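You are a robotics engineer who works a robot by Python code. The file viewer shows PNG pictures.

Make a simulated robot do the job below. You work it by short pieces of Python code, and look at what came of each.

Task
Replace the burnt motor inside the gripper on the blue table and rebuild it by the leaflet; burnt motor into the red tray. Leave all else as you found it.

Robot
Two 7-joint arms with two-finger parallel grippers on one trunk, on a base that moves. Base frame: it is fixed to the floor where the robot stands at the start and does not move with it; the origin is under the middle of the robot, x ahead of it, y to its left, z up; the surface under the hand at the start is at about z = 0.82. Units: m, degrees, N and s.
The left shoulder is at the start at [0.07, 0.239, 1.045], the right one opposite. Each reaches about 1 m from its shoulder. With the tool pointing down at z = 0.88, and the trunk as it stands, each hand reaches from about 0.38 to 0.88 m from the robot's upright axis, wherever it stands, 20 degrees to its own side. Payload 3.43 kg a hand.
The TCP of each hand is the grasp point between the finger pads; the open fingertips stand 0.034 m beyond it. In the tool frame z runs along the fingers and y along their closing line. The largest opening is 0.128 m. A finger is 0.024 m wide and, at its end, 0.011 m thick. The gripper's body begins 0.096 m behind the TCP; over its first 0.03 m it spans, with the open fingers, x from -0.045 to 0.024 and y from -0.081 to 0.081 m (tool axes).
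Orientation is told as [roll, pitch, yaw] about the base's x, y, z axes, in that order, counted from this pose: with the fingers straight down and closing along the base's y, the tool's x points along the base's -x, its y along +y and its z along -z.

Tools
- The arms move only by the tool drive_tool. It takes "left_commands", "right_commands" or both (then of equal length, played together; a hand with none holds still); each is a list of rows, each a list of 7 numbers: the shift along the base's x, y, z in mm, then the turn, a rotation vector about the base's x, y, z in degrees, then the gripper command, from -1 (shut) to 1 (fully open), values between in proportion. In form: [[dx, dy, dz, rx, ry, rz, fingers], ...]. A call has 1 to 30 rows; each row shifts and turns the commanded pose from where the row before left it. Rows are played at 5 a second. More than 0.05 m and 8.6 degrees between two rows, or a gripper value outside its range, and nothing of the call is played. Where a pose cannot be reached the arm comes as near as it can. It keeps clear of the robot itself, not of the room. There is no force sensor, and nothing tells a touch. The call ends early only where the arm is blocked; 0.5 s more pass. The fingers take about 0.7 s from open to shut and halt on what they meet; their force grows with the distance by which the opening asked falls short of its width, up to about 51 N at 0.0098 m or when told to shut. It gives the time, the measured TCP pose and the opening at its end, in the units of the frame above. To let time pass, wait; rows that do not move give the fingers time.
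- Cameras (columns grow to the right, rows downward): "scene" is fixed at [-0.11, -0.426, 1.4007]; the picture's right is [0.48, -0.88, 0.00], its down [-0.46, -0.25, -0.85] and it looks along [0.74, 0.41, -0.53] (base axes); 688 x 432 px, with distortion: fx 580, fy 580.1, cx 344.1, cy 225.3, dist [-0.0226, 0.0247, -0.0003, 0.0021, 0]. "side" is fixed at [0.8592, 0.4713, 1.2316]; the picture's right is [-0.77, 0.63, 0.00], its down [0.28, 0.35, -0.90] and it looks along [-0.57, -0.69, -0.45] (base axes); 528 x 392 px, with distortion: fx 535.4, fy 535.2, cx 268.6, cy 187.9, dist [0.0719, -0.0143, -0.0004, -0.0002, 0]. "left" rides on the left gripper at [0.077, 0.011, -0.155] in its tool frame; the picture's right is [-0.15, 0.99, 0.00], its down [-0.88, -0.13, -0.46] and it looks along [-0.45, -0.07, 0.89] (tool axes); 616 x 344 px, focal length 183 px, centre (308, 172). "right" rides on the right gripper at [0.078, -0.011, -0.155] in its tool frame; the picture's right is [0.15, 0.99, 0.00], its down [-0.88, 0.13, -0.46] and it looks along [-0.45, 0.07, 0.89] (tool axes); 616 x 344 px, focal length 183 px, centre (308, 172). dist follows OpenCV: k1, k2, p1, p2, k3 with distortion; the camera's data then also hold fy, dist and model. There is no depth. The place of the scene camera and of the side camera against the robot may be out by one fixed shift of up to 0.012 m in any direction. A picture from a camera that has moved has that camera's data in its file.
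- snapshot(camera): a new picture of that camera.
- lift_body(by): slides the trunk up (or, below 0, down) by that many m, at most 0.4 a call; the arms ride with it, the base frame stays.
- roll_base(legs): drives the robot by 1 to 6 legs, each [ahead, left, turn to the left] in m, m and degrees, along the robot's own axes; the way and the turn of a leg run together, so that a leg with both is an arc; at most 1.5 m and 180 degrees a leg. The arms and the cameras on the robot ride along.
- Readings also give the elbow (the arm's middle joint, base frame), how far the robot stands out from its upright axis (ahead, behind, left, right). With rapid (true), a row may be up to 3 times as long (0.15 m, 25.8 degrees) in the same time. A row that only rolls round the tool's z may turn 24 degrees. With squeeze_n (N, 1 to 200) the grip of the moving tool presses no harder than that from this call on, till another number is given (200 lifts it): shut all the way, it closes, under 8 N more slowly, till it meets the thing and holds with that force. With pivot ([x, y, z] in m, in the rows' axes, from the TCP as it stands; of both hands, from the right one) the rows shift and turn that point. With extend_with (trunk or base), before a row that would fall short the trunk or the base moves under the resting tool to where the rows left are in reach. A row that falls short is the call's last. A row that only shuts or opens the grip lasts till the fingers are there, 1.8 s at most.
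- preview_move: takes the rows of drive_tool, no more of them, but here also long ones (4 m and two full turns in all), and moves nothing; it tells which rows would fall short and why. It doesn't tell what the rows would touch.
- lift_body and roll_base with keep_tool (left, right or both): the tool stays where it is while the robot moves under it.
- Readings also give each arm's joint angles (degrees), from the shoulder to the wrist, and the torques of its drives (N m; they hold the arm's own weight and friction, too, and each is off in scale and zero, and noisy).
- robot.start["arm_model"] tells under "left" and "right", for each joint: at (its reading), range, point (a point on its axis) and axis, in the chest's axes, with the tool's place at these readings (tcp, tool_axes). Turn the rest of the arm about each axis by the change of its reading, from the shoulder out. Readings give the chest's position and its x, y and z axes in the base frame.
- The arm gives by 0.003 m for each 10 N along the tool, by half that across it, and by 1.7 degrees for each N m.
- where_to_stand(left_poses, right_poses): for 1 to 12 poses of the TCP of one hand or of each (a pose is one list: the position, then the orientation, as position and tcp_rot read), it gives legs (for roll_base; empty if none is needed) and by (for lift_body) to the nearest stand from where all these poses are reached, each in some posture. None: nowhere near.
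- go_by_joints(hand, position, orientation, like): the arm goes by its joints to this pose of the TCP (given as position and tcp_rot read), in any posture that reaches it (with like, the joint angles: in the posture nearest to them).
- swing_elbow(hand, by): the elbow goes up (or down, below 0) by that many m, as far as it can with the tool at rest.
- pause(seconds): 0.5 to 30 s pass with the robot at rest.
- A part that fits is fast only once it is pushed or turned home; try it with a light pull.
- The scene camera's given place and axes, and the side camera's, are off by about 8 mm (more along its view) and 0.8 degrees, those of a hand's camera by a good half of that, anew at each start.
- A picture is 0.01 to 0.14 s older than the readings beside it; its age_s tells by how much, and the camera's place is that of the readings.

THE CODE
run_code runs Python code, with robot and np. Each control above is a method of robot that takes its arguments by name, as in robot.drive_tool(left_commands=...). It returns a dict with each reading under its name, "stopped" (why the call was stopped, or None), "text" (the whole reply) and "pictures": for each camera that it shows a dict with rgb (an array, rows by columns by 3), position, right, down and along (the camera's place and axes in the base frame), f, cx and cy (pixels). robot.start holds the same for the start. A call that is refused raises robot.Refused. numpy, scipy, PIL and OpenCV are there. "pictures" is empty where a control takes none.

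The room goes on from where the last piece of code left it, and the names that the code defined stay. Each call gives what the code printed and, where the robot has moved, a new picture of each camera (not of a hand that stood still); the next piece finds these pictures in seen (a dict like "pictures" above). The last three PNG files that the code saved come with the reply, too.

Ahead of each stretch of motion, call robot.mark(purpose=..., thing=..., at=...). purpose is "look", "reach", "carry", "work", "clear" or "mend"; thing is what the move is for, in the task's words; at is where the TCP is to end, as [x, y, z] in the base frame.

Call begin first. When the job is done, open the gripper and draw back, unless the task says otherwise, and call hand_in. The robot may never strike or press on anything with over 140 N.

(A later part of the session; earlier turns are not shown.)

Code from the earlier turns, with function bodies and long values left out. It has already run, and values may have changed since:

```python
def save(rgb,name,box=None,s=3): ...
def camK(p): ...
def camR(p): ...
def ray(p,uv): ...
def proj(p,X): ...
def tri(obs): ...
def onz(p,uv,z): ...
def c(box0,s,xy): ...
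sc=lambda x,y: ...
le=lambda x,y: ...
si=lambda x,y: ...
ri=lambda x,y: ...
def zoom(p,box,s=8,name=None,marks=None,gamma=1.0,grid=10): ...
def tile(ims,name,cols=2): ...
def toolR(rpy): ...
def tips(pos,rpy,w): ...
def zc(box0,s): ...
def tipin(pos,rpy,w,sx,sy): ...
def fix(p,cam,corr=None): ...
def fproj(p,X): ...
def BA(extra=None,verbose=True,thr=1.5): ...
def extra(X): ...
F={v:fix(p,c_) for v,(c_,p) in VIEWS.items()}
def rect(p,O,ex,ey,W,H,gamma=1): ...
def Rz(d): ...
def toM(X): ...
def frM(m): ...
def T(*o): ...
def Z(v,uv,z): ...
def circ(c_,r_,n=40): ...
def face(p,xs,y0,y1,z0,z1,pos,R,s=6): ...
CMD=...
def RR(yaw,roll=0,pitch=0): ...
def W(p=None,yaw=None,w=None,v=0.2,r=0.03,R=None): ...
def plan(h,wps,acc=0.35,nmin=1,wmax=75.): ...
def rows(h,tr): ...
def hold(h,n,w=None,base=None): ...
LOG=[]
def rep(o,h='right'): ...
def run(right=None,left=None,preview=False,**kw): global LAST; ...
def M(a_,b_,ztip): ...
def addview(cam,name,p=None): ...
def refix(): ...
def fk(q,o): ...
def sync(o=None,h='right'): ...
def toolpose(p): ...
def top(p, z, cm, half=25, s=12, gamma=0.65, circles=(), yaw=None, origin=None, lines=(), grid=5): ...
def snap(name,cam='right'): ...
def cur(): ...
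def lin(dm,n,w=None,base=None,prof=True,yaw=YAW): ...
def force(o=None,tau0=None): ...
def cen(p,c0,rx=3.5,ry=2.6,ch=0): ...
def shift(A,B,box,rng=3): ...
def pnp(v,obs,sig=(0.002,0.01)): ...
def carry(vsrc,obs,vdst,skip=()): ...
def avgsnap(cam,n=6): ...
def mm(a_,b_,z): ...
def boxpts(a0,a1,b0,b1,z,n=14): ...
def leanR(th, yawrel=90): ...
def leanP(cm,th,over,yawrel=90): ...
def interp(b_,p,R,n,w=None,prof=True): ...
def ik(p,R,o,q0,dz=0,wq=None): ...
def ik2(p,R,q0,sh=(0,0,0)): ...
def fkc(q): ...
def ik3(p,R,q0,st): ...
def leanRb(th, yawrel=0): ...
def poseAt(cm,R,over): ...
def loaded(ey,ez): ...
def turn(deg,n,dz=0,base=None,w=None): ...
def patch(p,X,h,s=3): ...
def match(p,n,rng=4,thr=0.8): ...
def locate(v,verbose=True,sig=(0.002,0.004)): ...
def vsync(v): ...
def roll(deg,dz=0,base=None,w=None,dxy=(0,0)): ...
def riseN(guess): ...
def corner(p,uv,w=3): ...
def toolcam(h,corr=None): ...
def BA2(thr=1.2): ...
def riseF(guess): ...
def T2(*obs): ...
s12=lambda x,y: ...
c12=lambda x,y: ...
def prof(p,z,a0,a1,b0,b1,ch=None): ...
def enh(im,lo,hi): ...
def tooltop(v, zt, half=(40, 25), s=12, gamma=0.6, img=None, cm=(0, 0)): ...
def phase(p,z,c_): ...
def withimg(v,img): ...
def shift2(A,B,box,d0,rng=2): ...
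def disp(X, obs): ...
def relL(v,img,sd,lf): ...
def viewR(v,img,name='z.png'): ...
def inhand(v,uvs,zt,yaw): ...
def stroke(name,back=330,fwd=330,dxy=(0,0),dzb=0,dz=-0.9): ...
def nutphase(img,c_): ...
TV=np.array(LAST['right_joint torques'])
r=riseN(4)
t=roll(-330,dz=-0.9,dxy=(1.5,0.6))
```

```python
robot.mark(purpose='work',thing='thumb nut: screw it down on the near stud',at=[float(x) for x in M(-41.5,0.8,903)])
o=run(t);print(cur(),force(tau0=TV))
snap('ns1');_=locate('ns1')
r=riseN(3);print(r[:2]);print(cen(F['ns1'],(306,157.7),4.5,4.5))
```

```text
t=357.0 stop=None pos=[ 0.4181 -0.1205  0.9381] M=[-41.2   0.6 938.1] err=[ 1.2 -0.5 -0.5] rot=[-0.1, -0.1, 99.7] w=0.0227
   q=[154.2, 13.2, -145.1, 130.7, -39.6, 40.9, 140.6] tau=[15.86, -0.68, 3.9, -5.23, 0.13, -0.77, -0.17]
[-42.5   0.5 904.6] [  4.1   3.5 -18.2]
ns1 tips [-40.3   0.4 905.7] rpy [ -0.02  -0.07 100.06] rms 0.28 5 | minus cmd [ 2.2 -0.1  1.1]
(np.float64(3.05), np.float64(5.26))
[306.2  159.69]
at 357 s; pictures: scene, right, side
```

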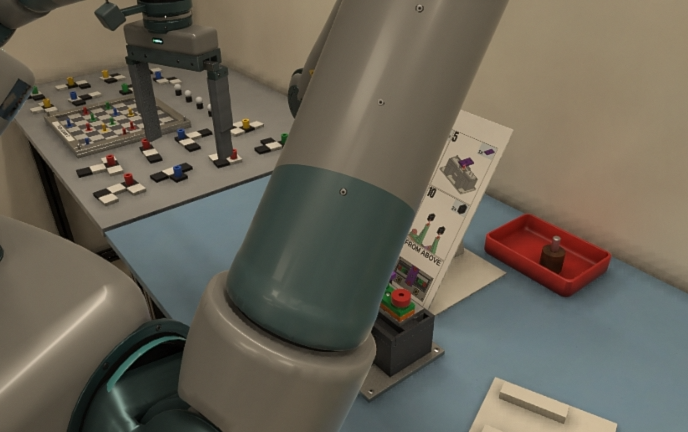

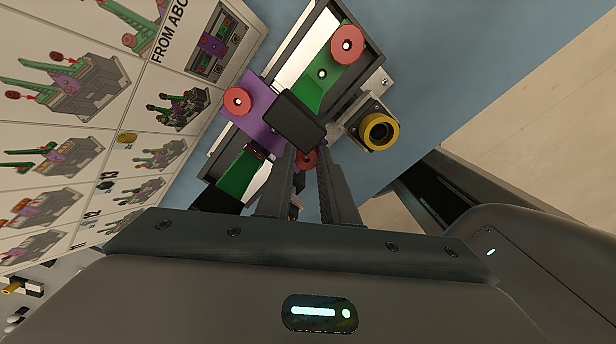

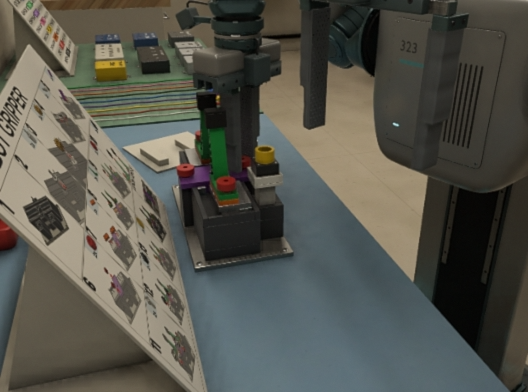

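```python
tile([zoom(F['ns1'],(270,125,345,190),12),zoom(r[2],(215,135,275,185),12)],'a.png',2)
print([ (np.round(l['right_joint angles'],0).tolist(), np.round(l['right_joint torques'],2)[-1]) for l in LOG[-30:]])
```

```text
[([120.0, 36.0, -106.0, 126.0, -69.0, 78.0, 18.0], np.float64(-0.27)), ([120.0, 36.0, -105.0, 126.0, -69.0, 78.0, 18.0], np.float64(-0.2)), ([103.0, 91.0, -92.0, 131.0, -83.0, 98.0, -129.0], np.float64(-0.18)), ([102.0, 91.0, -92.0, 131.0, -84.0, 97.0, -129.0], np.float64(-0.18)), ([102.0, 91.0, -92.0, 131.0, -84.0, 97.0, -129.0], np.float64(-0.24)), ([107.0, 38.0, -88.0, 119.0, -72.0, 94.0, -157.0], np.float64(-0.26)), ([107.0, 38.0, -89.0, 119.0, -73.0, 93.0, -157.0], np.float64(-0.23)), ([139.0, 28.0, -133.0, 119.0, -56.0, 60.0, 157.0], np.float64(-0.18)), ([107.0, 38.0, -89.0, 119.0, -73.0, 93.0, -156.0], np.float64(-0.24)), ([138.0, 28.0, -132.0, 119.0, -56.0, 61.0, 158.0], np.float64(-0.18)), ([106.0, 38.0, -89.0, 119.0, -74.0, 94.0, -157.0], np.float64(-0.25)), ([138.0, 28.0, -131.0, 119.0, -57.0, 62.0, 159.0], np.float64(-0.17)), ([106.0, 38.0, -88.0, 119.0, -74.0, 94.0, -157.0], np.float64(-0.22)), ([137.0, 29.0, -131.0, 119.0, -58.0, 62.0, 159.0], np.float64(-0.16)), ([112.0, 38.0, -97.0, 119.0, -72.0, 87.0, -68.0], np.float64(-0.28)), ([120.0, 37.0, -108.0, 119.0, -68.0, 80.0, 18.0], np.float64(-0.15)), ([124.0, 36.0, -112.0, 119.0, -66.0, 76.0, 54.0], np.float64(-0.12)), ([128.0, 34.0, -118.0, 119.0, -64.0, 72.0, 89.0], np.float64(0.07)), ([129.0, 34.0, -120.0, 119.0, -63.0, 71.0, 103.0], np.float64(0.44)), ([131.0, 33.0, -122.0, 119.0, -62.0, 70.0, 117.0], np.float64(0.35)), ([133.0, 32.0, -125.0, 119.0, -60.0, 67.0, 131.0], np.float64(0.08)), ([133.0, 32.0, -125.0, 119.0, -60.0, 67.0, 132.0], np.float64(0.09)), ([133.0, 32.0, -125.0,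 119.0, -61.0, 67.0, 132.0], np.float64(-0.25)), ([131.0, 97.0, -116.0, 137.0, -82.0, 104.0, -38.0], np.float64(-0.19)), ([131.0, 97.0, -116.0, 137.0, -82.0, 104.0, -38.0], np.float64(-0.22)), ([113.0, 35.0, -92.0, 130.0, -68.0, 87.0, -156.0], np.float64(-0.26)), ([113.0, 35.0, -91.0, 130.0, -68.0, 87.0, -156.0], np.float64(-0.2)), ([112.0, 35.0, -92.0, 131.0, -69.0, 87.0, -155.0], np.float64(-0.26)), ([112.0, 35.0, -92.0, 131.0, -69.0, 87.0, -155.0], np.float64(-0.24)), ([154.0, 13.0, -145.0, 131.0, -40.0, 41.0, 141.0], np.float64(-0.17))]
at 357 s; pictures: a.png
```

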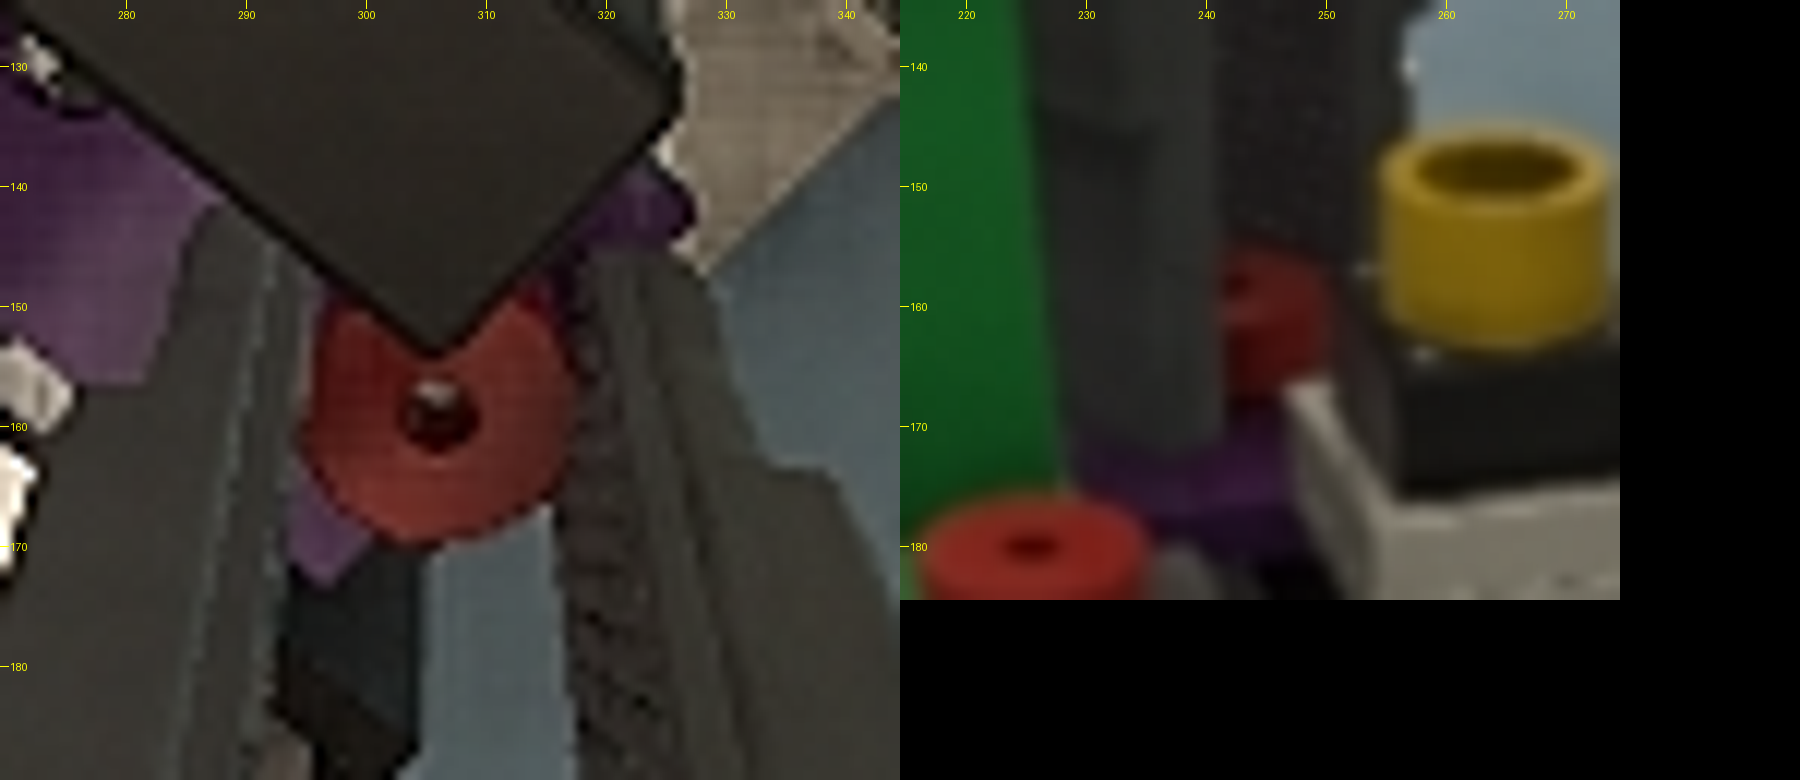

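```python
o=stroke('ns2',dxy=(0.3,0.2),dzb=0.0);print(cur())
_=locate('ns2')
r=riseN(2.2);print(r[:2]);print(cen(F['ns2'],(306,158.7),4.5,4.5))
tile([zoom(F['ns2o'],(270,125,345,190),10),zoom(F['ns2'],(270,125,345,190),10),zoom(r[2],(215,135,275,185),12)],'a.png',2)
```

```text
t=361.1 stop=None pos=[ 0.4188 -0.1182  0.9383] M=[-41.4   2.9 938.3] err=[ 1.6  1.8 -0.3] rot=[0.1, -0.1, 70.3] w=0.0337
   q=[106.1, 34.6, -84.4, 130.7, -70.5, 92.2, -153.1] tau=[23.04, -1.16, 8.37, -3.04, 0.09, 0.04, -0.22]
ns2o tips [-41.1   1.4 904.2] rpy [ 0.17 -0.2  70.33] rms 0.3 7 | minus cmd [ 1.1  0.7 -0.4]
  open hole [306.18 158.23]
t=365.1 stop=None pos=[ 0.4166 -0.1188  0.9365] M=[-43.2   1.5 936.5] err=[-0.6  1.2 -1.2] rot=[0.2, -0.2, 100.1] w=0.0242
   q=[146.2, 21.8, -133.9, 130.7, -52.1, 50.9, 154.0] tau=[20.01, -0.28, 4.51, -4.97, -0.48, 0.5, -0.19]
[-42.2   0.7 903.7]
ns2 tips [-41.8   2.1 903.2] rpy [  0.15  -0.26 100.44] rms 0.31 8 | minus cmd [ 0.4  1.4 -0.5]
(np.float64(1.9), np.float64(6.3))
[306.51 157.83]
at 365 s; pictures: scene, side, a.png
```

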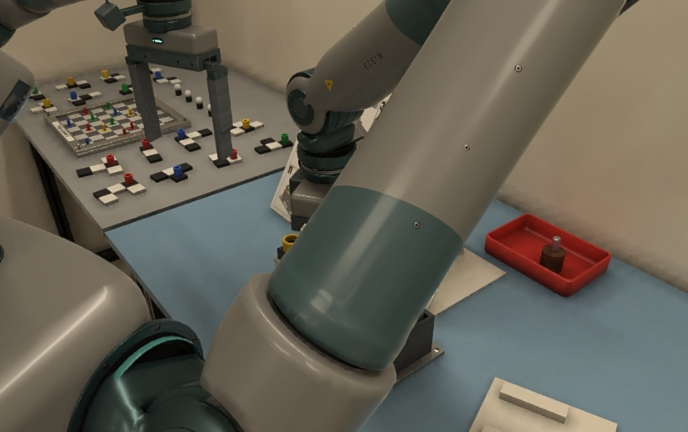

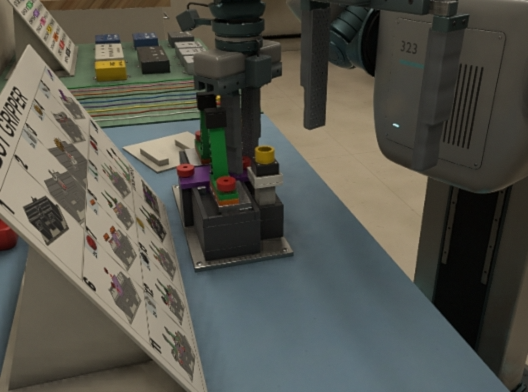

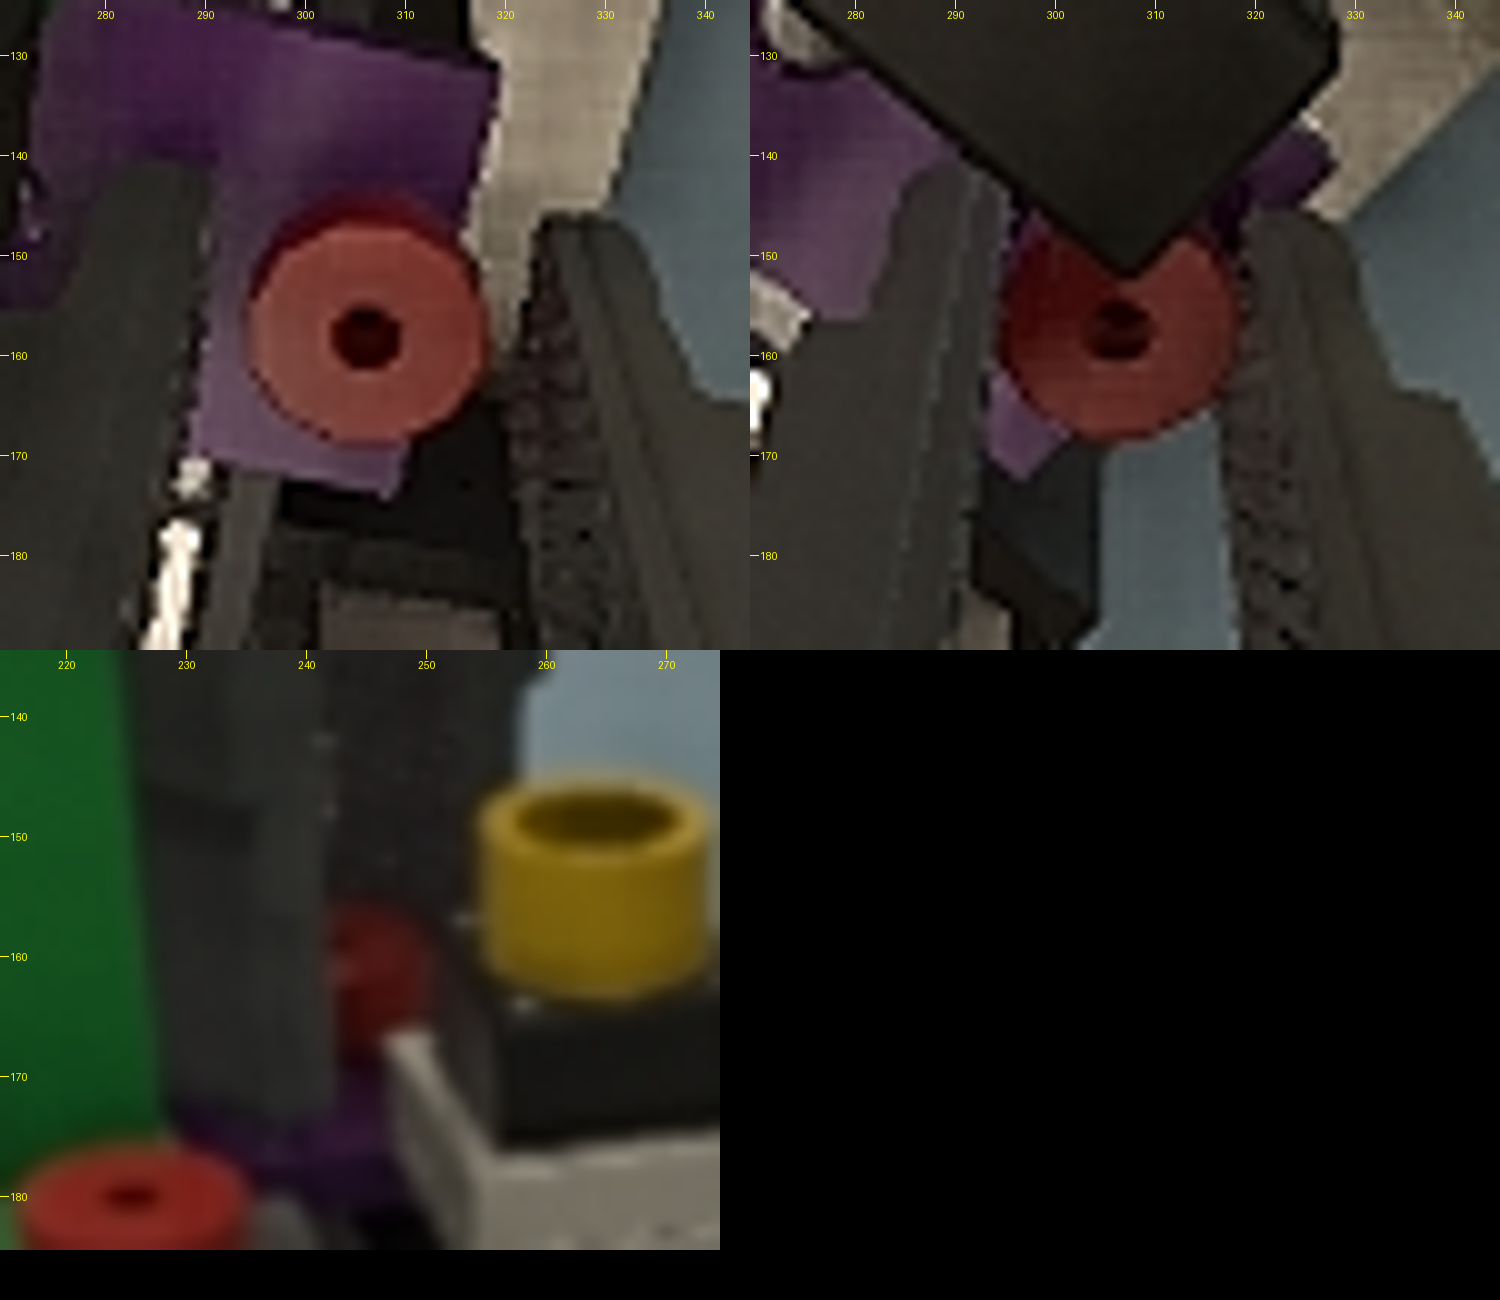

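```python
def stroke2(name,g,back=330,fwd=330,dxy=(0,0),dzb=0,dz=-0.9):
    t1=hold('right',1,0.034);t1+=roll(back,dz=dzb,base=t1[-1],dxy=dxy)
    o=run(t1);snap(name+'o');_=locate(name+'o')
    print('  open hole',cen(F[name+'o'],(306,157.7),4.5,4.5),'rise',riseN(g)[:2])
    t1=hold('right',1,0.0);t1+=roll(-fwd,dz=dz,base=t1[-1])
    o=run(t1);snap(name);return o
o=stroke2('ns3',2.2,dxy=(0.3,-0.3),dzb=0.3);print(cur())
_=locate('ns3')
r=riseN(1.3);print(r[:2])
```

```text
t=369.2 stop=None pos=[ 0.4177 -0.1194  0.9371] M=[-42.    1.4 937.1] err=[ 0.3  1.  -0.9] rot=[0.3, 0.1, 70.2] w=0.0339
   q=[105.6, 34.5, -84.0, 130.6, -70.5, 92.7, -153.2] tau=[23.02, -1.37, 8.76, -2.61, -0.05, 0.06, -0.26]
ns3o tips [-40.7   1.4 904. ] rpy [ 0.37  0.09 70.27] rms 0.24 8 | minus cmd [ 1.2  1.  -0. ]
  open hole [306.57 158.65] rise (np.float64(2.03), np.float64(2.12))
t=373.2 stop=None pos=[ 0.4186 -0.1187  0.9376] M=[-41.4   2.4 937.6] err=[1.2 1.7 0.5] rot=[0.1, 0.0, 100.0] w=0.0239
   q=[145.2, 22.4, -132.8, 130.7, -53.3, 52.0, 155.3] tau=[18.94, -2.09, 4.95, -5.04, -0.36, -0.28, -0.17]
[-41.9   0.4 903.1]
ns3 tips [-41.5   1.3 901.9] rpy [  0.19  -0.11 100.25] rms 0.4 7 | minus cmd [ 0.4  0.9 -1.2]
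(np.float64(1.11), np.float64(2.13))
at 373 s; pictures: scene, side
```

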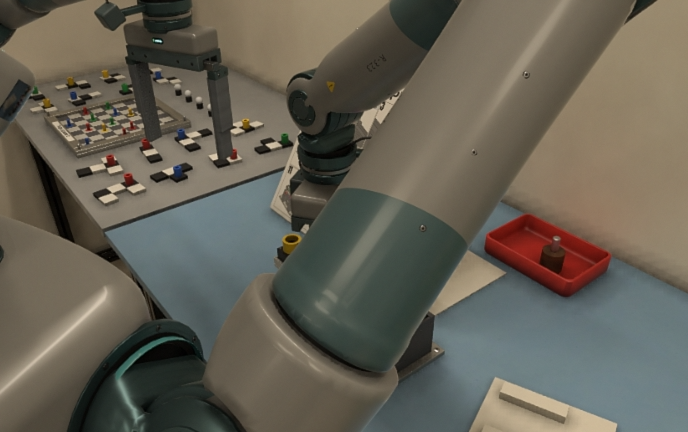

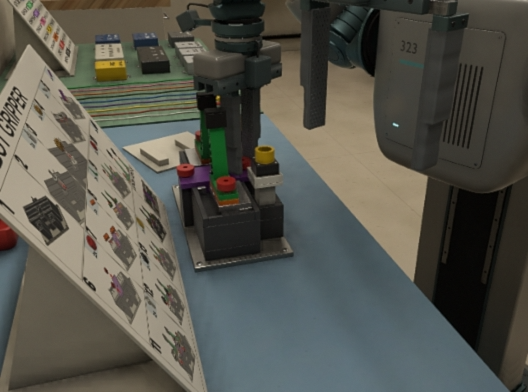

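```python
o=stroke2('ns4',1.2,dxy=(0,-0.2),dzb=1.0);print(cur())
_=locate('ns4')
r=riseN(0.3);print(r[:2])
```

```text
t=377.2 stop=None pos=[ 0.4184 -0.12    0.9372] M=[-41.1   1.1 937.2] err=[ 1.1  0.5 -0.9] rot=[0.0, 0.3, 70.3] w=0.0339
   q=[105.5, 34.5, -84.0, 130.7, -70.7, 93.0, -153.0] tau=[23.3, -1.33, 8.77, -2.57, -0.05, 0.07, -0.24]
ns4o tips [-40.4   0.3 902.9] rpy [ 0.26  0.25 69.94] rms 0.24 7 | minus cmd [ 1.5  0.1 -1.2]
  open hole [306.7  159.57] rise (np.float64(1.18), np.float64(1.18))
t=381.3 stop=None pos=[ 0.4184 -0.1199  0.9343] M=[-41.1   1.2 934.3] err=[ 1.1  0.6 -2.9] rot=[0.0, -0.2, 99.9] w=0.0228
   q=[144.9, 22.9, -132.5, 130.9, -53.9, 52.2, 155.9] tau=[18.62, -2.22, 5.02, -4.63, 0.04, -0.11, -0.18]
[-41.9   0.2 903.2]
ns4 tips [-41.    0.9 902.4] rpy [  0.06  -0.17 100.3 ] rms 0.3 5 | minus cmd [ 0.9  0.7 -0.8]
(np.float64(0.06), np.float64(1.31))
at 381 s; pictures: scene, side
```

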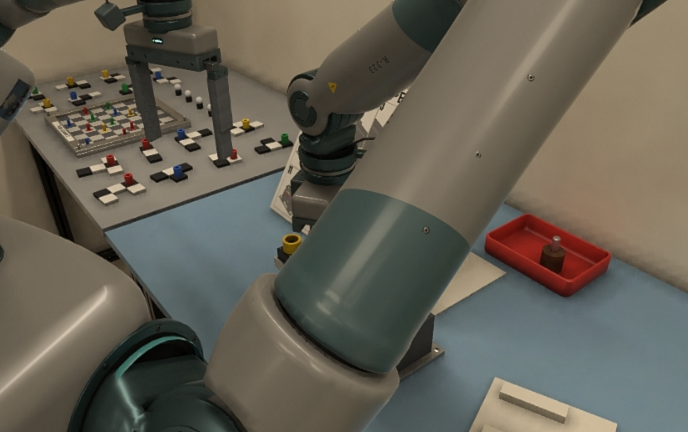

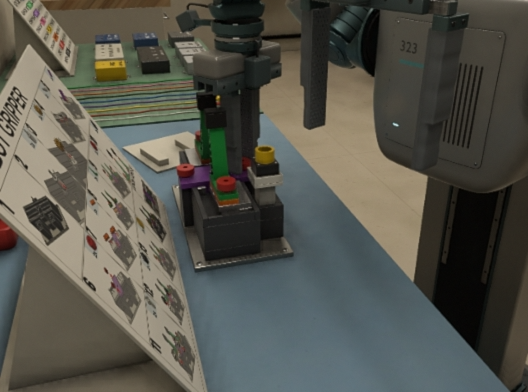

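```python
t1=hold('right',1,0.034);t1+=roll(225,dz=0.3,base=t1[-1],dxy=(-0.2,0))
o=run(t1);snap('ns5o');_=locate('ns5o');print(riseN(0.3)[:2])
t1=hold('right',1,0.0);t1+=roll(-90,dz=-0.25,base=t1[-1])
o=run(t1);tot=90
while tot<215 and o['right_joint torques'][6]<-0.02:
    o=run(roll(-30,dz=-0.05));tot+=30
print('turned',tot,'tau7',o['right_joint torques'][6],riseN(0)[:2])
```

```text
t=384.5 stop=None pos=[ 0.4174 -0.1201  0.9355] M=[-42.    0.6 935.5] err=[ 0.3  0.4 -2. ] rot=[0.1, 0.1, -34.7] w=0.0335
   q=[115.7, 34.7, -96.2, 130.9, -68.6, 82.8, -51.5] tau=[21.5, -1.03, 7.79, -3.64, -0.33, 0.26, -0.29]
ns5o tips [-41.5   0.8 902. ] rpy [  0.17   0.22 -34.88] rms 0.2 12 | minus cmd [ 0.6  0.6 -1.5]
(np.float64(0.13), np.float64(1.28))
t=386.7 stop=None pos=[ 0.4178 -0.1202  0.9355] M=[-41.6   0.7 935.5] err=[ 0.7  0.3 -1.7] rot=[0.0, 0.2, -125.1] w=0.0223
   q=[125.7, 32.8, -108.3, 131.1, -65.7, 73.1, 34.8] tau=[20.45, -3.15, 6.94, -2.01, 0.81, -0.23, -0.18]
t=387.9 stop=None pos=[ 0.4179 -0.1203  0.9355] M=[-41.4   0.7 935.5] err=[ 0.8  0.2 -1.7] rot=[-0.1, 0.1, -155.1] w=0.0223
   q=[129.6, 31.7, -113.0, 131.0, -64.1, 69.4, 62.8] tau=[20.24, -1.94, 6.27, -2.13, 0.73, 0.24, -0.15]
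t=389.1 stop=None pos=[ 0.4178 -0.1204  0.9355] M=[-41.5   0.5 935.5] err=[ 0.7  0.1 -1.6] rot=[0.0, 0.1, 175.2] w=0.0223
   q=[133.6, 30.0, -117.9, 130.9, -62.1, 65.4, 90.1] tau=[19.02, -2.84, 5.72, -3.52, -0.05, -0.11, 0.04]
turned 150 tau7 0.04 (np.float64(0.47), np.float64(-0.84))
at 389 s; pictures: scene, right, side
```

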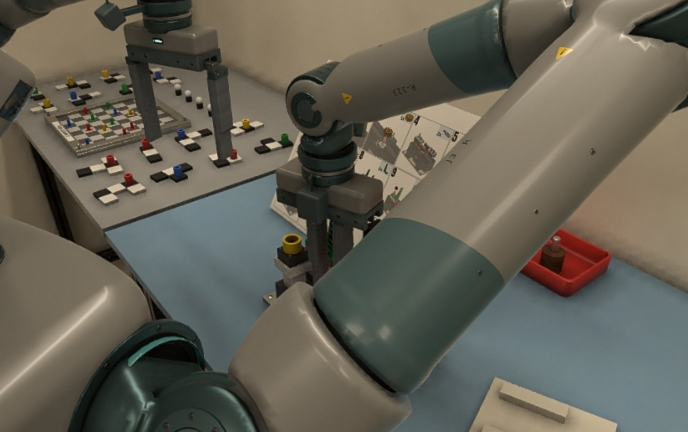

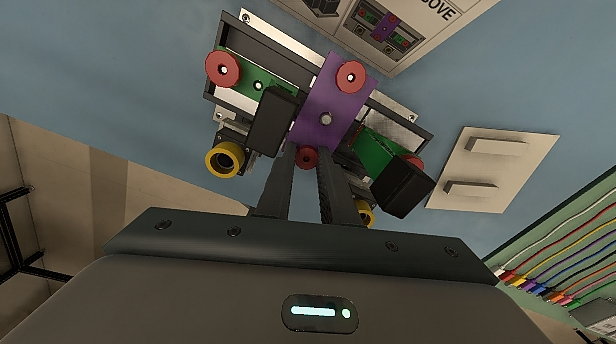

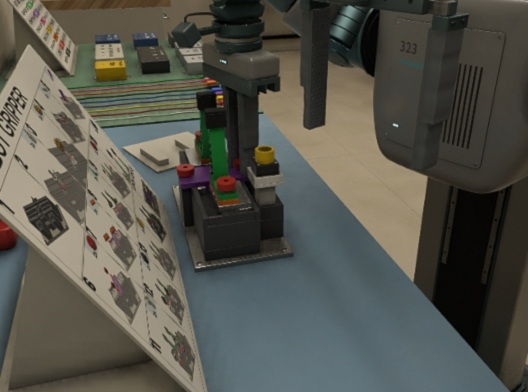

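```python
prev=o['right_joint torques'][6]
for k in range(3):
    o=run(roll(-15));t7=o['right_joint torques'][6];w=[v for k_,v in o.items() if k_.startswith('right') and 'open' in k_]
    print(k,t7,w)
    if t7<prev+0.05: break
    prev=t7
```

```text
t=390.1 stop=None pos=[ 0.4175 -0.1203  0.9355] M=[-41.8   0.5 935.5] err=[ 0.4  0.2 -1.6] rot=[0.1, 0.0, 161.0] w=0.0224
   q=[135.2, 29.1, -119.9, 130.9, -61.2, 63.6, 103.4] tau=[19.48, -2.05, 6.23, -3.71, 0.52, -0.41, 0.21]
0 0.21 []
t=391.0 stop=None pos=[ 0.4174 -0.1202  0.9355] M=[-41.9   0.6 935.5] err=[ 0.3  0.3 -1.6] rot=[-0.1, 0.1, 146.3] w=0.0228
   q=[137.1, 28.2, -122.2, 130.9, -60.1, 61.6, 116.6] tau=[19.46, -1.51, 5.55, -3.78, 0.0, -0.2, 0.51]
1 0.51 []
t=391.9 stop=None pos=[ 0.4171 -0.1197  0.9355] M=[-42.4   0.9 935.5] err=[-0.   0.8 -1.6] rot=[0.0, 0.1, 131.2] w=0.0237
   q=[139.7, 26.4, -125.6, 130.9, -58.3, 58.5, 129.8] tau=[19.29, -2.53, 5.63, -5.02, 0.24, -0.58, 0.45]
2 0.45 []
at 392 s; pictures: scene, right, side
```

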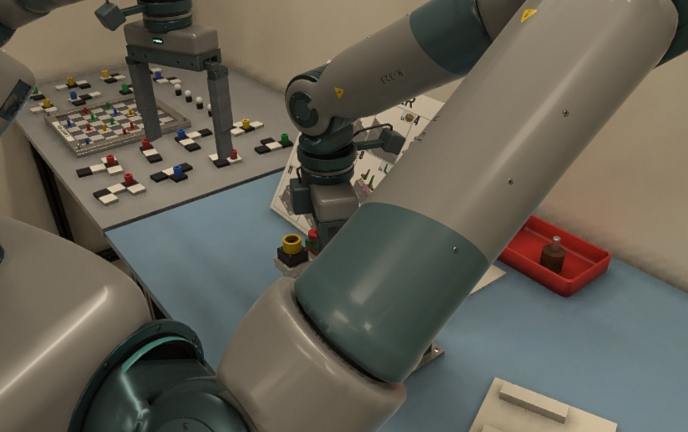

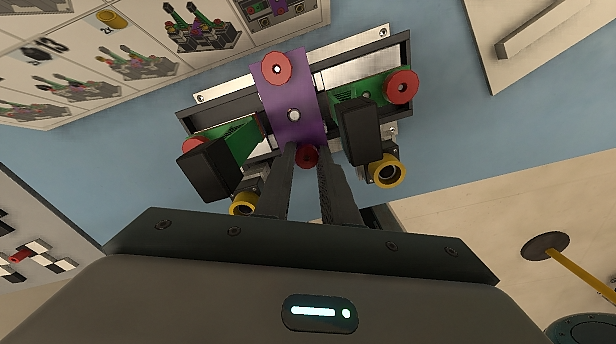

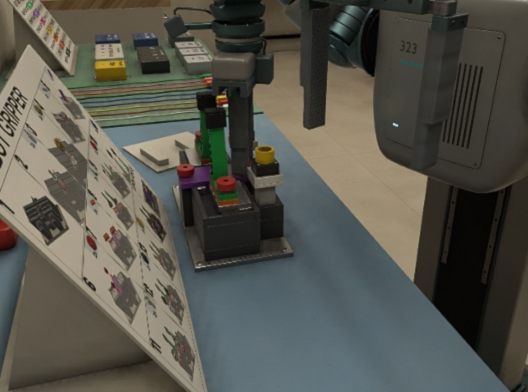

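```python
TP=np.array(o['right_joint torques']);snap('np0');_=locate('np0')
robot.mark(purpose='work',thing='thumb nut: light pull to check it holds',at=[float(x) for x in M(-42,0.3,907)])
o=run(lin([0,0,5],2));print(cur(),force(tau0=TP))
snap('np1');_=locate('np1')
print(cen(F['np0'],(306.5,158.5),4.5,4.5),cen(F['np1'],(306.5,158.5),4.5,4.5))
```

```text
np0 tips [-41.8   1.3 902.2] rpy [ -0.11  -0.05 131.31] rms 0.25 6 | minus cmd [ 0.3  1.1 -1. ]
t=392.5 stop=None pos=[ 0.4172 -0.1197  0.9355] M=[-42.3   0.9 935.5] err=[ 0.1  0.8 -6.6] rot=[0.1, -0.1, 131.0] w=0.0237
   q=[139.7, 26.5, -125.6, 130.9, -58.2, 58.5, 130.0] tau=[24.02, -0.14, 8.37, -7.01, -0.09, 0.23, 0.25]
[-42.1    0.2  908.15] [ 2.1 -2.9 14.5]
np1 tips [-41.7   1.5 902.5] rpy [  0.08   0.   130.92] rms 0.16 6 | minus cmd [ 0.4  1.3 -5.7]
[306.15 158.01] [306.19 157.93]
at 392 s; pictures: scene, side
```

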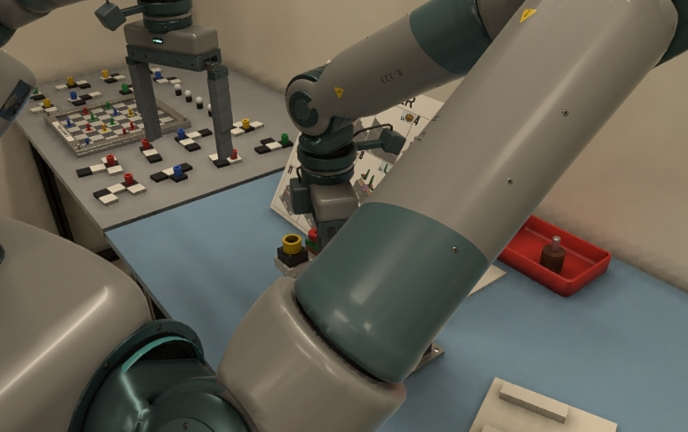

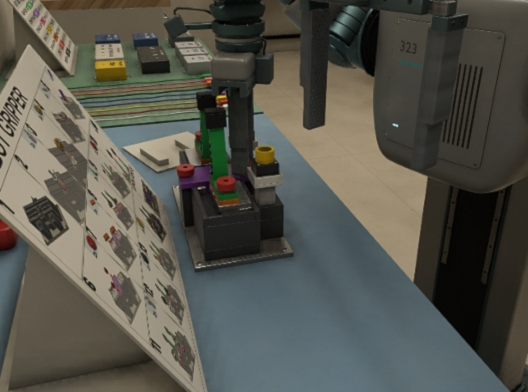

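```python
t1=lin([0,0,-3.5],2,w=0.034)
keep=dict(CMD['right']);CMD['right']=dict(t1[-1])
pe=np.array([0.44,-0.29,1.10])
t2=plan('right',[W(M(-42.1,0.2,1022),None,0.034,0.2,0.0),W(M(-42.1,0.2,1060),None,0.04,0.2,0.035),W(pe,None,0.128,0.25)])
CMD['right']=keep
tr=t1+t2
for q in tr: print((toM(q['p'])*1000-[0,0,34]).round(0),round(q['w'],3))
print(run(tr,preview=True))
```

```text
[-42.   0. 906.] 0.034
[-42.   0. 905.] 0.034
[-42.   0. 911.] 0.034
[-42.   0. 931.] 0.034
[-42.   0. 963.] 0.034
[ -42.    0. 1002.] 0.034
[ -42.    0. 1040.] 0.037
[ -32.  -17. 1061.] 0.05
[  -7.  -58. 1062.] 0.075
[  16.  -96. 1064.] 0.098
[  33. -124. 1065.] 0.115
[  43. -141. 1066.] 0.125
[  46. -146. 1066.] 0.128
every row is in reach
at 392 s; pictures: scene, side
```

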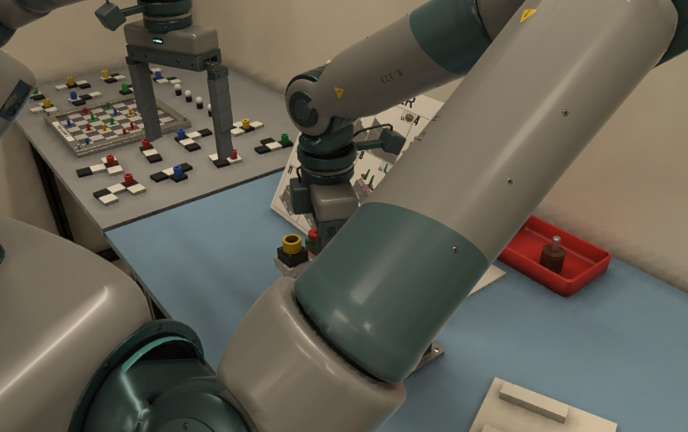

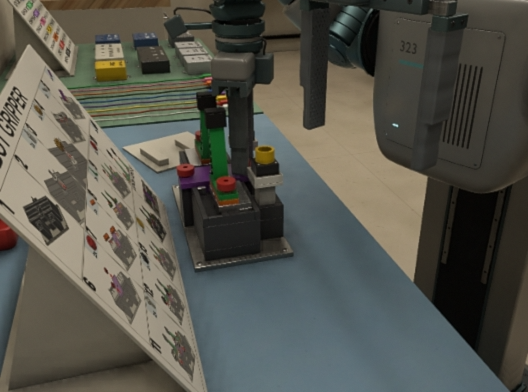

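```python
robot.mark(purpose='clear',thing='thumb nut and rebuilt gripper',at=[0.44,-0.29,1.10])
o=run(tr)
r=riseN(0);print('near',r[:2]);print('far',riseF(0)[:2])
F['sideE']=r[2];F['sceneE']=r[3];snap('end')
tile([zoom(F['side0'],(150,70,320,280),5,grid=0),zoom(r[2],(150,70,320,280),5,grid=0)],'a.png',2)
tile([zoom(F['scene0'],(250,190,470,410),4,grid=0),zoom(r[3],(250,190,470,410),4,grid=0)],'b.png',2)
tile([zoom(F['scene0'],(0,0,688,432),1,grid=0),zoom(r[3],(0,0,688,432),1,grid=0),zoom(F['side0'],(0,0,528,392),1,grid=0),zoom(r[2],(0,0,528,392),1,grid=0)],'c.png',2)
```

```text
t=395.5 stop=None pos=[ 0.4413 -0.2896  1.0966] M=[  47.  -145.6 1096.6] err=[ 1.3  0.4 -3.4] rot=[0.0, -0.1, 130.0] w=0.128
   q=[149.6, 50.7, -119.0, 115.6, -50.3, 94.0, 106.6] tau=[16.62, -10.89, 7.52, -5.26, -0.1, 0.06, -0.25]
near (np.float64(-0.08), np.float64(-0.02))
far (np.float64(0.0), {'position': array([0.844 , 0.4716, 1.2309]), 'right': array([-0.7758,  0.6309, -0.0092]), 'down': array([ 0.2879,  0.341 , -0.8949]), 'along': array([-0.5615, -0.6969, -0.4462]), 'f': 535.4, 'cx': 268.6, 'cy': 187.9, 'fy': 535.2, 'dist': array([ 0.0719, -0.0143, -0.0004, -0.0002,  0.    ]), 'model': 'radial', 'age_s': 0.131, 'rgb': array([[[122, 110,  90],
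        [127, 115,  95],
        [129, 118,  97],
        ...,
        [157, 150, 138],
        [170, 162, 150],
        [176, 169, 157]],

       [[120, 108,  89],
        [125, 113,  93],
        [128, 117,  96],
        ...,
        [128, 122, 110],
        [133, 126, 114],
        [136, 129, 118]],

       [[117, 106,  87],
        [122, 110,  90],
        [126, 115,  93],
        ...,
        [106, 101,  89],
        [108, 102,  91],
        [110, 104,  93]],

       ...,

       [[118, 108,  91],
        [117, 108,  91],
        [116, 107,  89],
        ...,
        [ 31,  34,  30],
        [ 43,  45,  41],
        [ 46,  48,  43]],

       [[118, 108,  91],
        [117, 108,  90],
        [117, 107,  89],
        ...,
        [ 39,  40,  37],
        [ 44,  45,  41],
        [ 46,  47,  42]],

       [[118, 109,  91],
        [118, 108,  91],
        [116, 107,  89],
        ...,
        [ 42,  42,  39],
        [ 46,  46,  42],
        [ 46,  47,  42]]], shape=(392, 528, 3), dtype=uint8)})
at 396 s; pictures: scene, right, side, a.png, b.png, c.png
```

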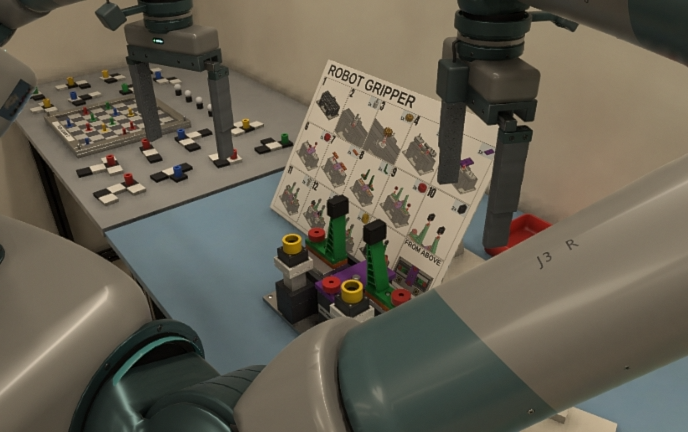

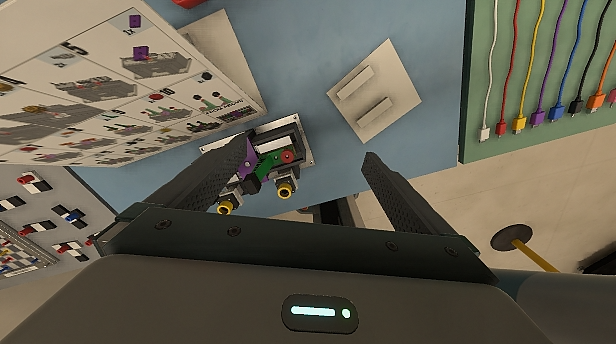

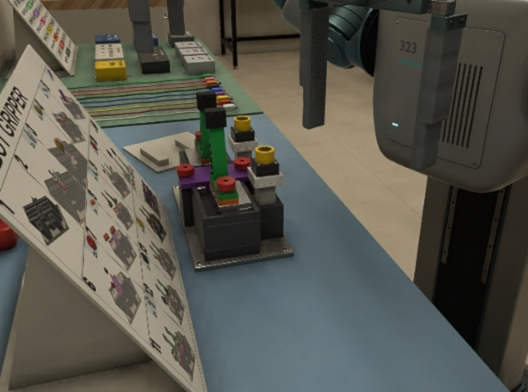

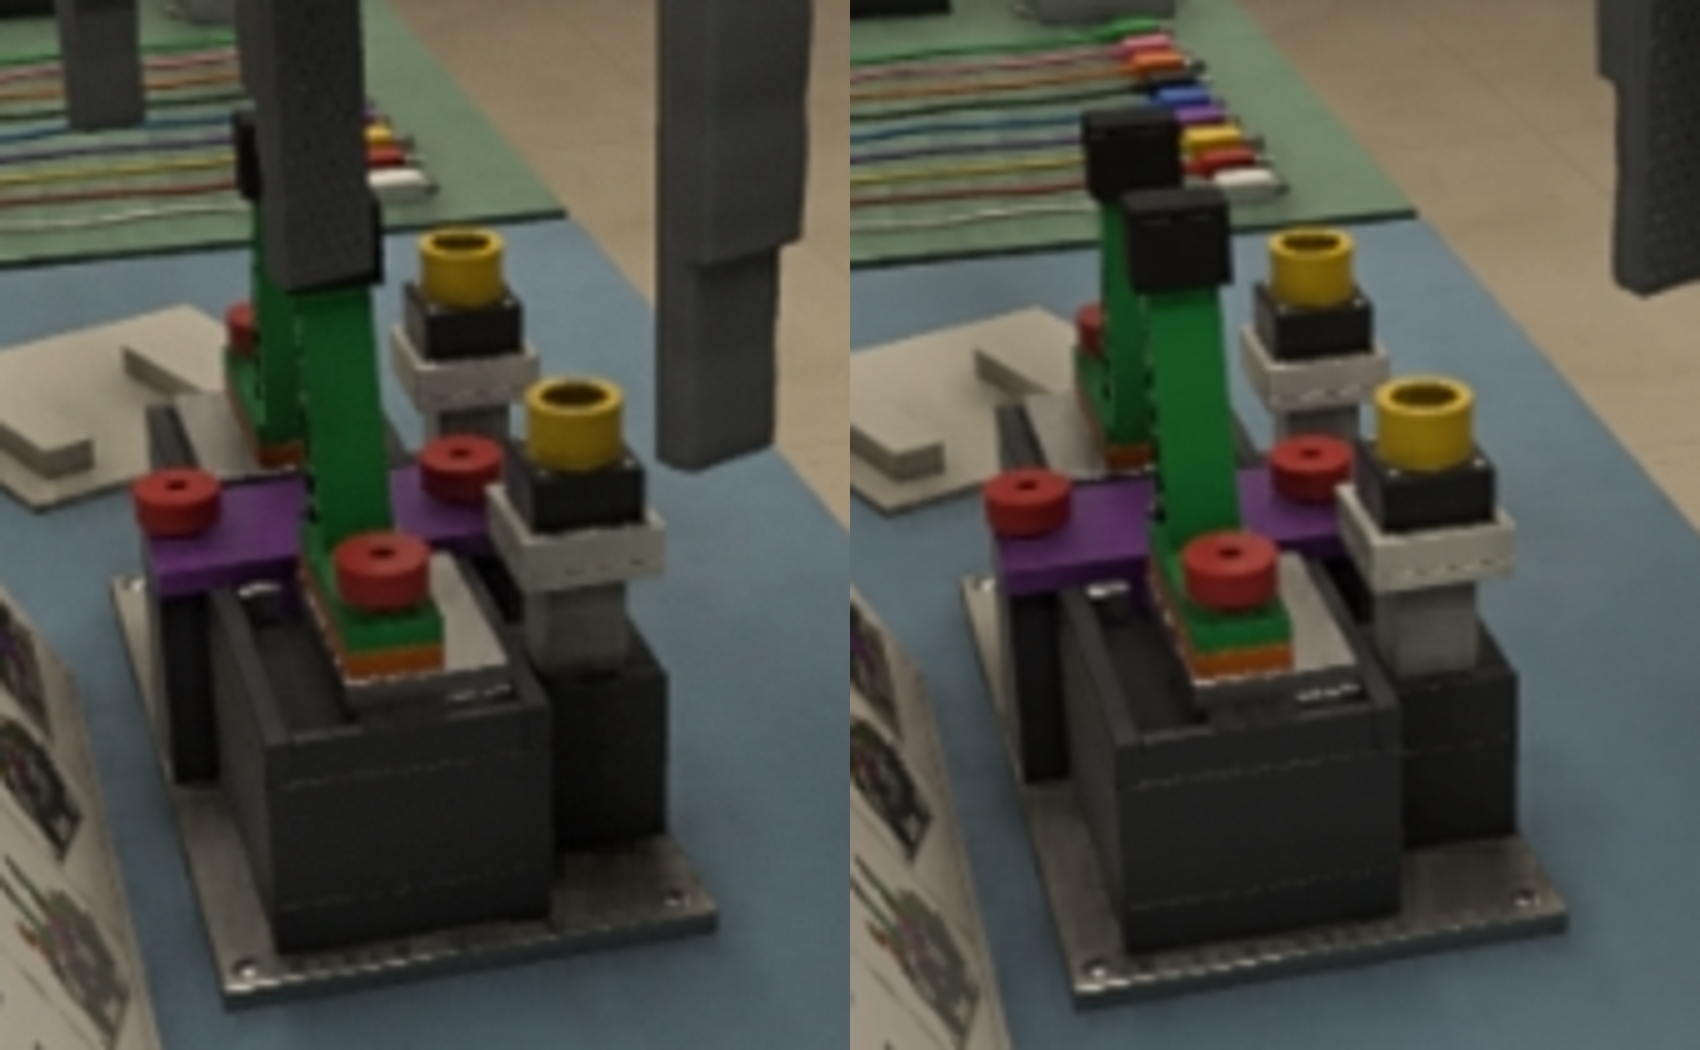

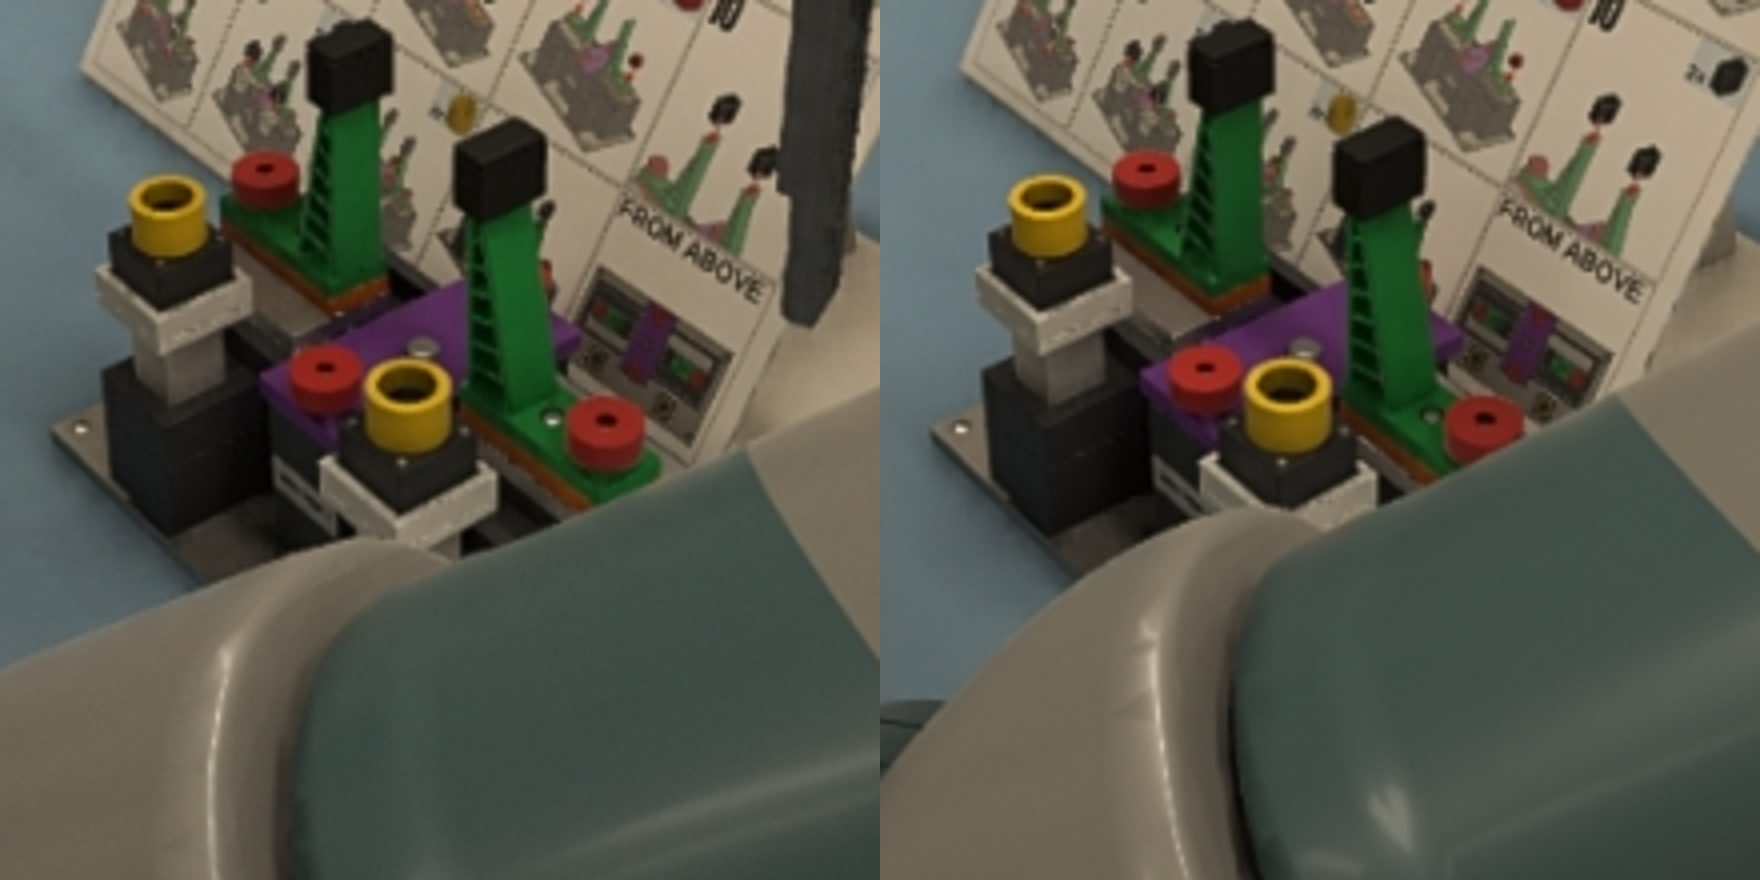

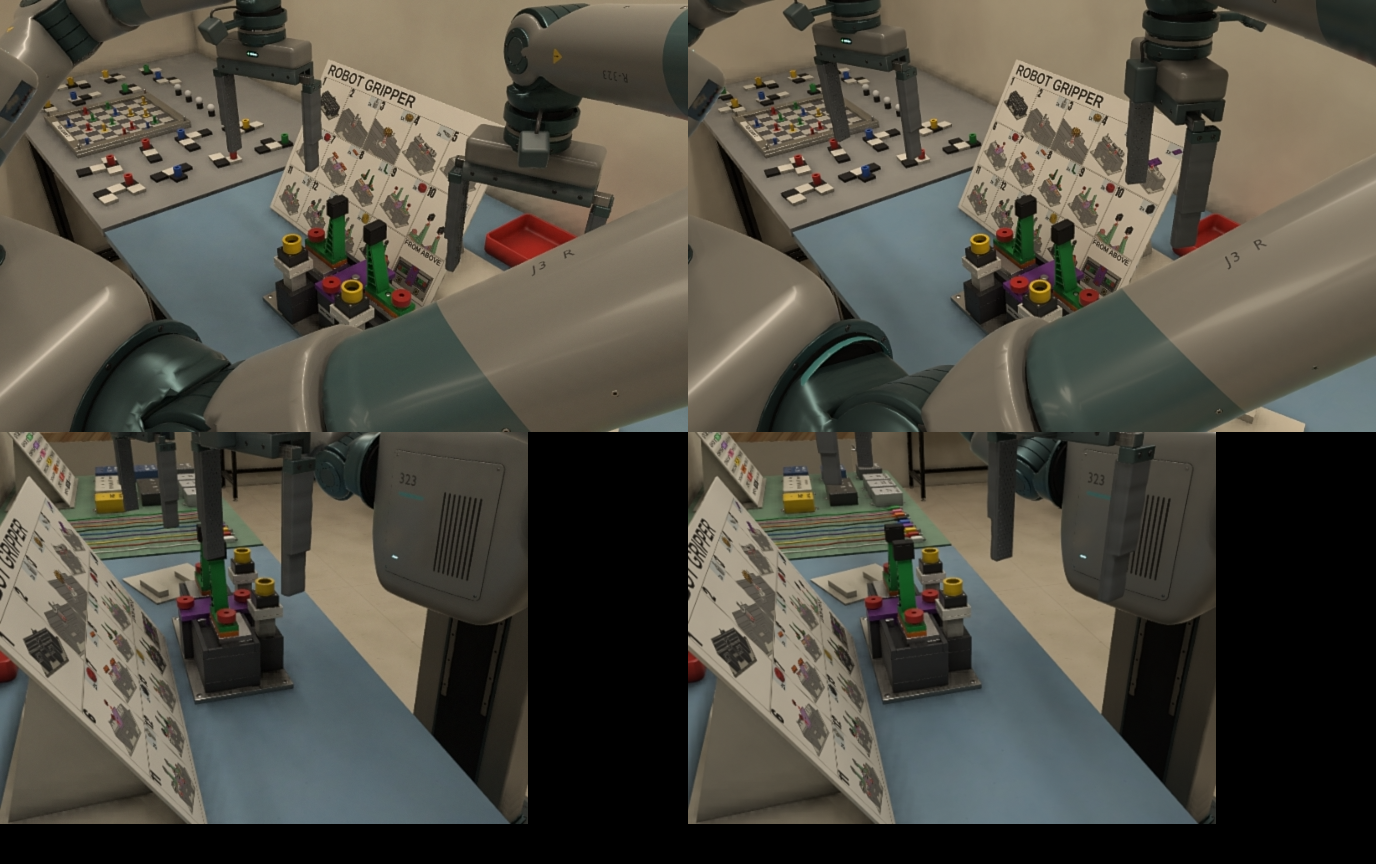

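Request:
hand_in()

```text
Handed in.
```

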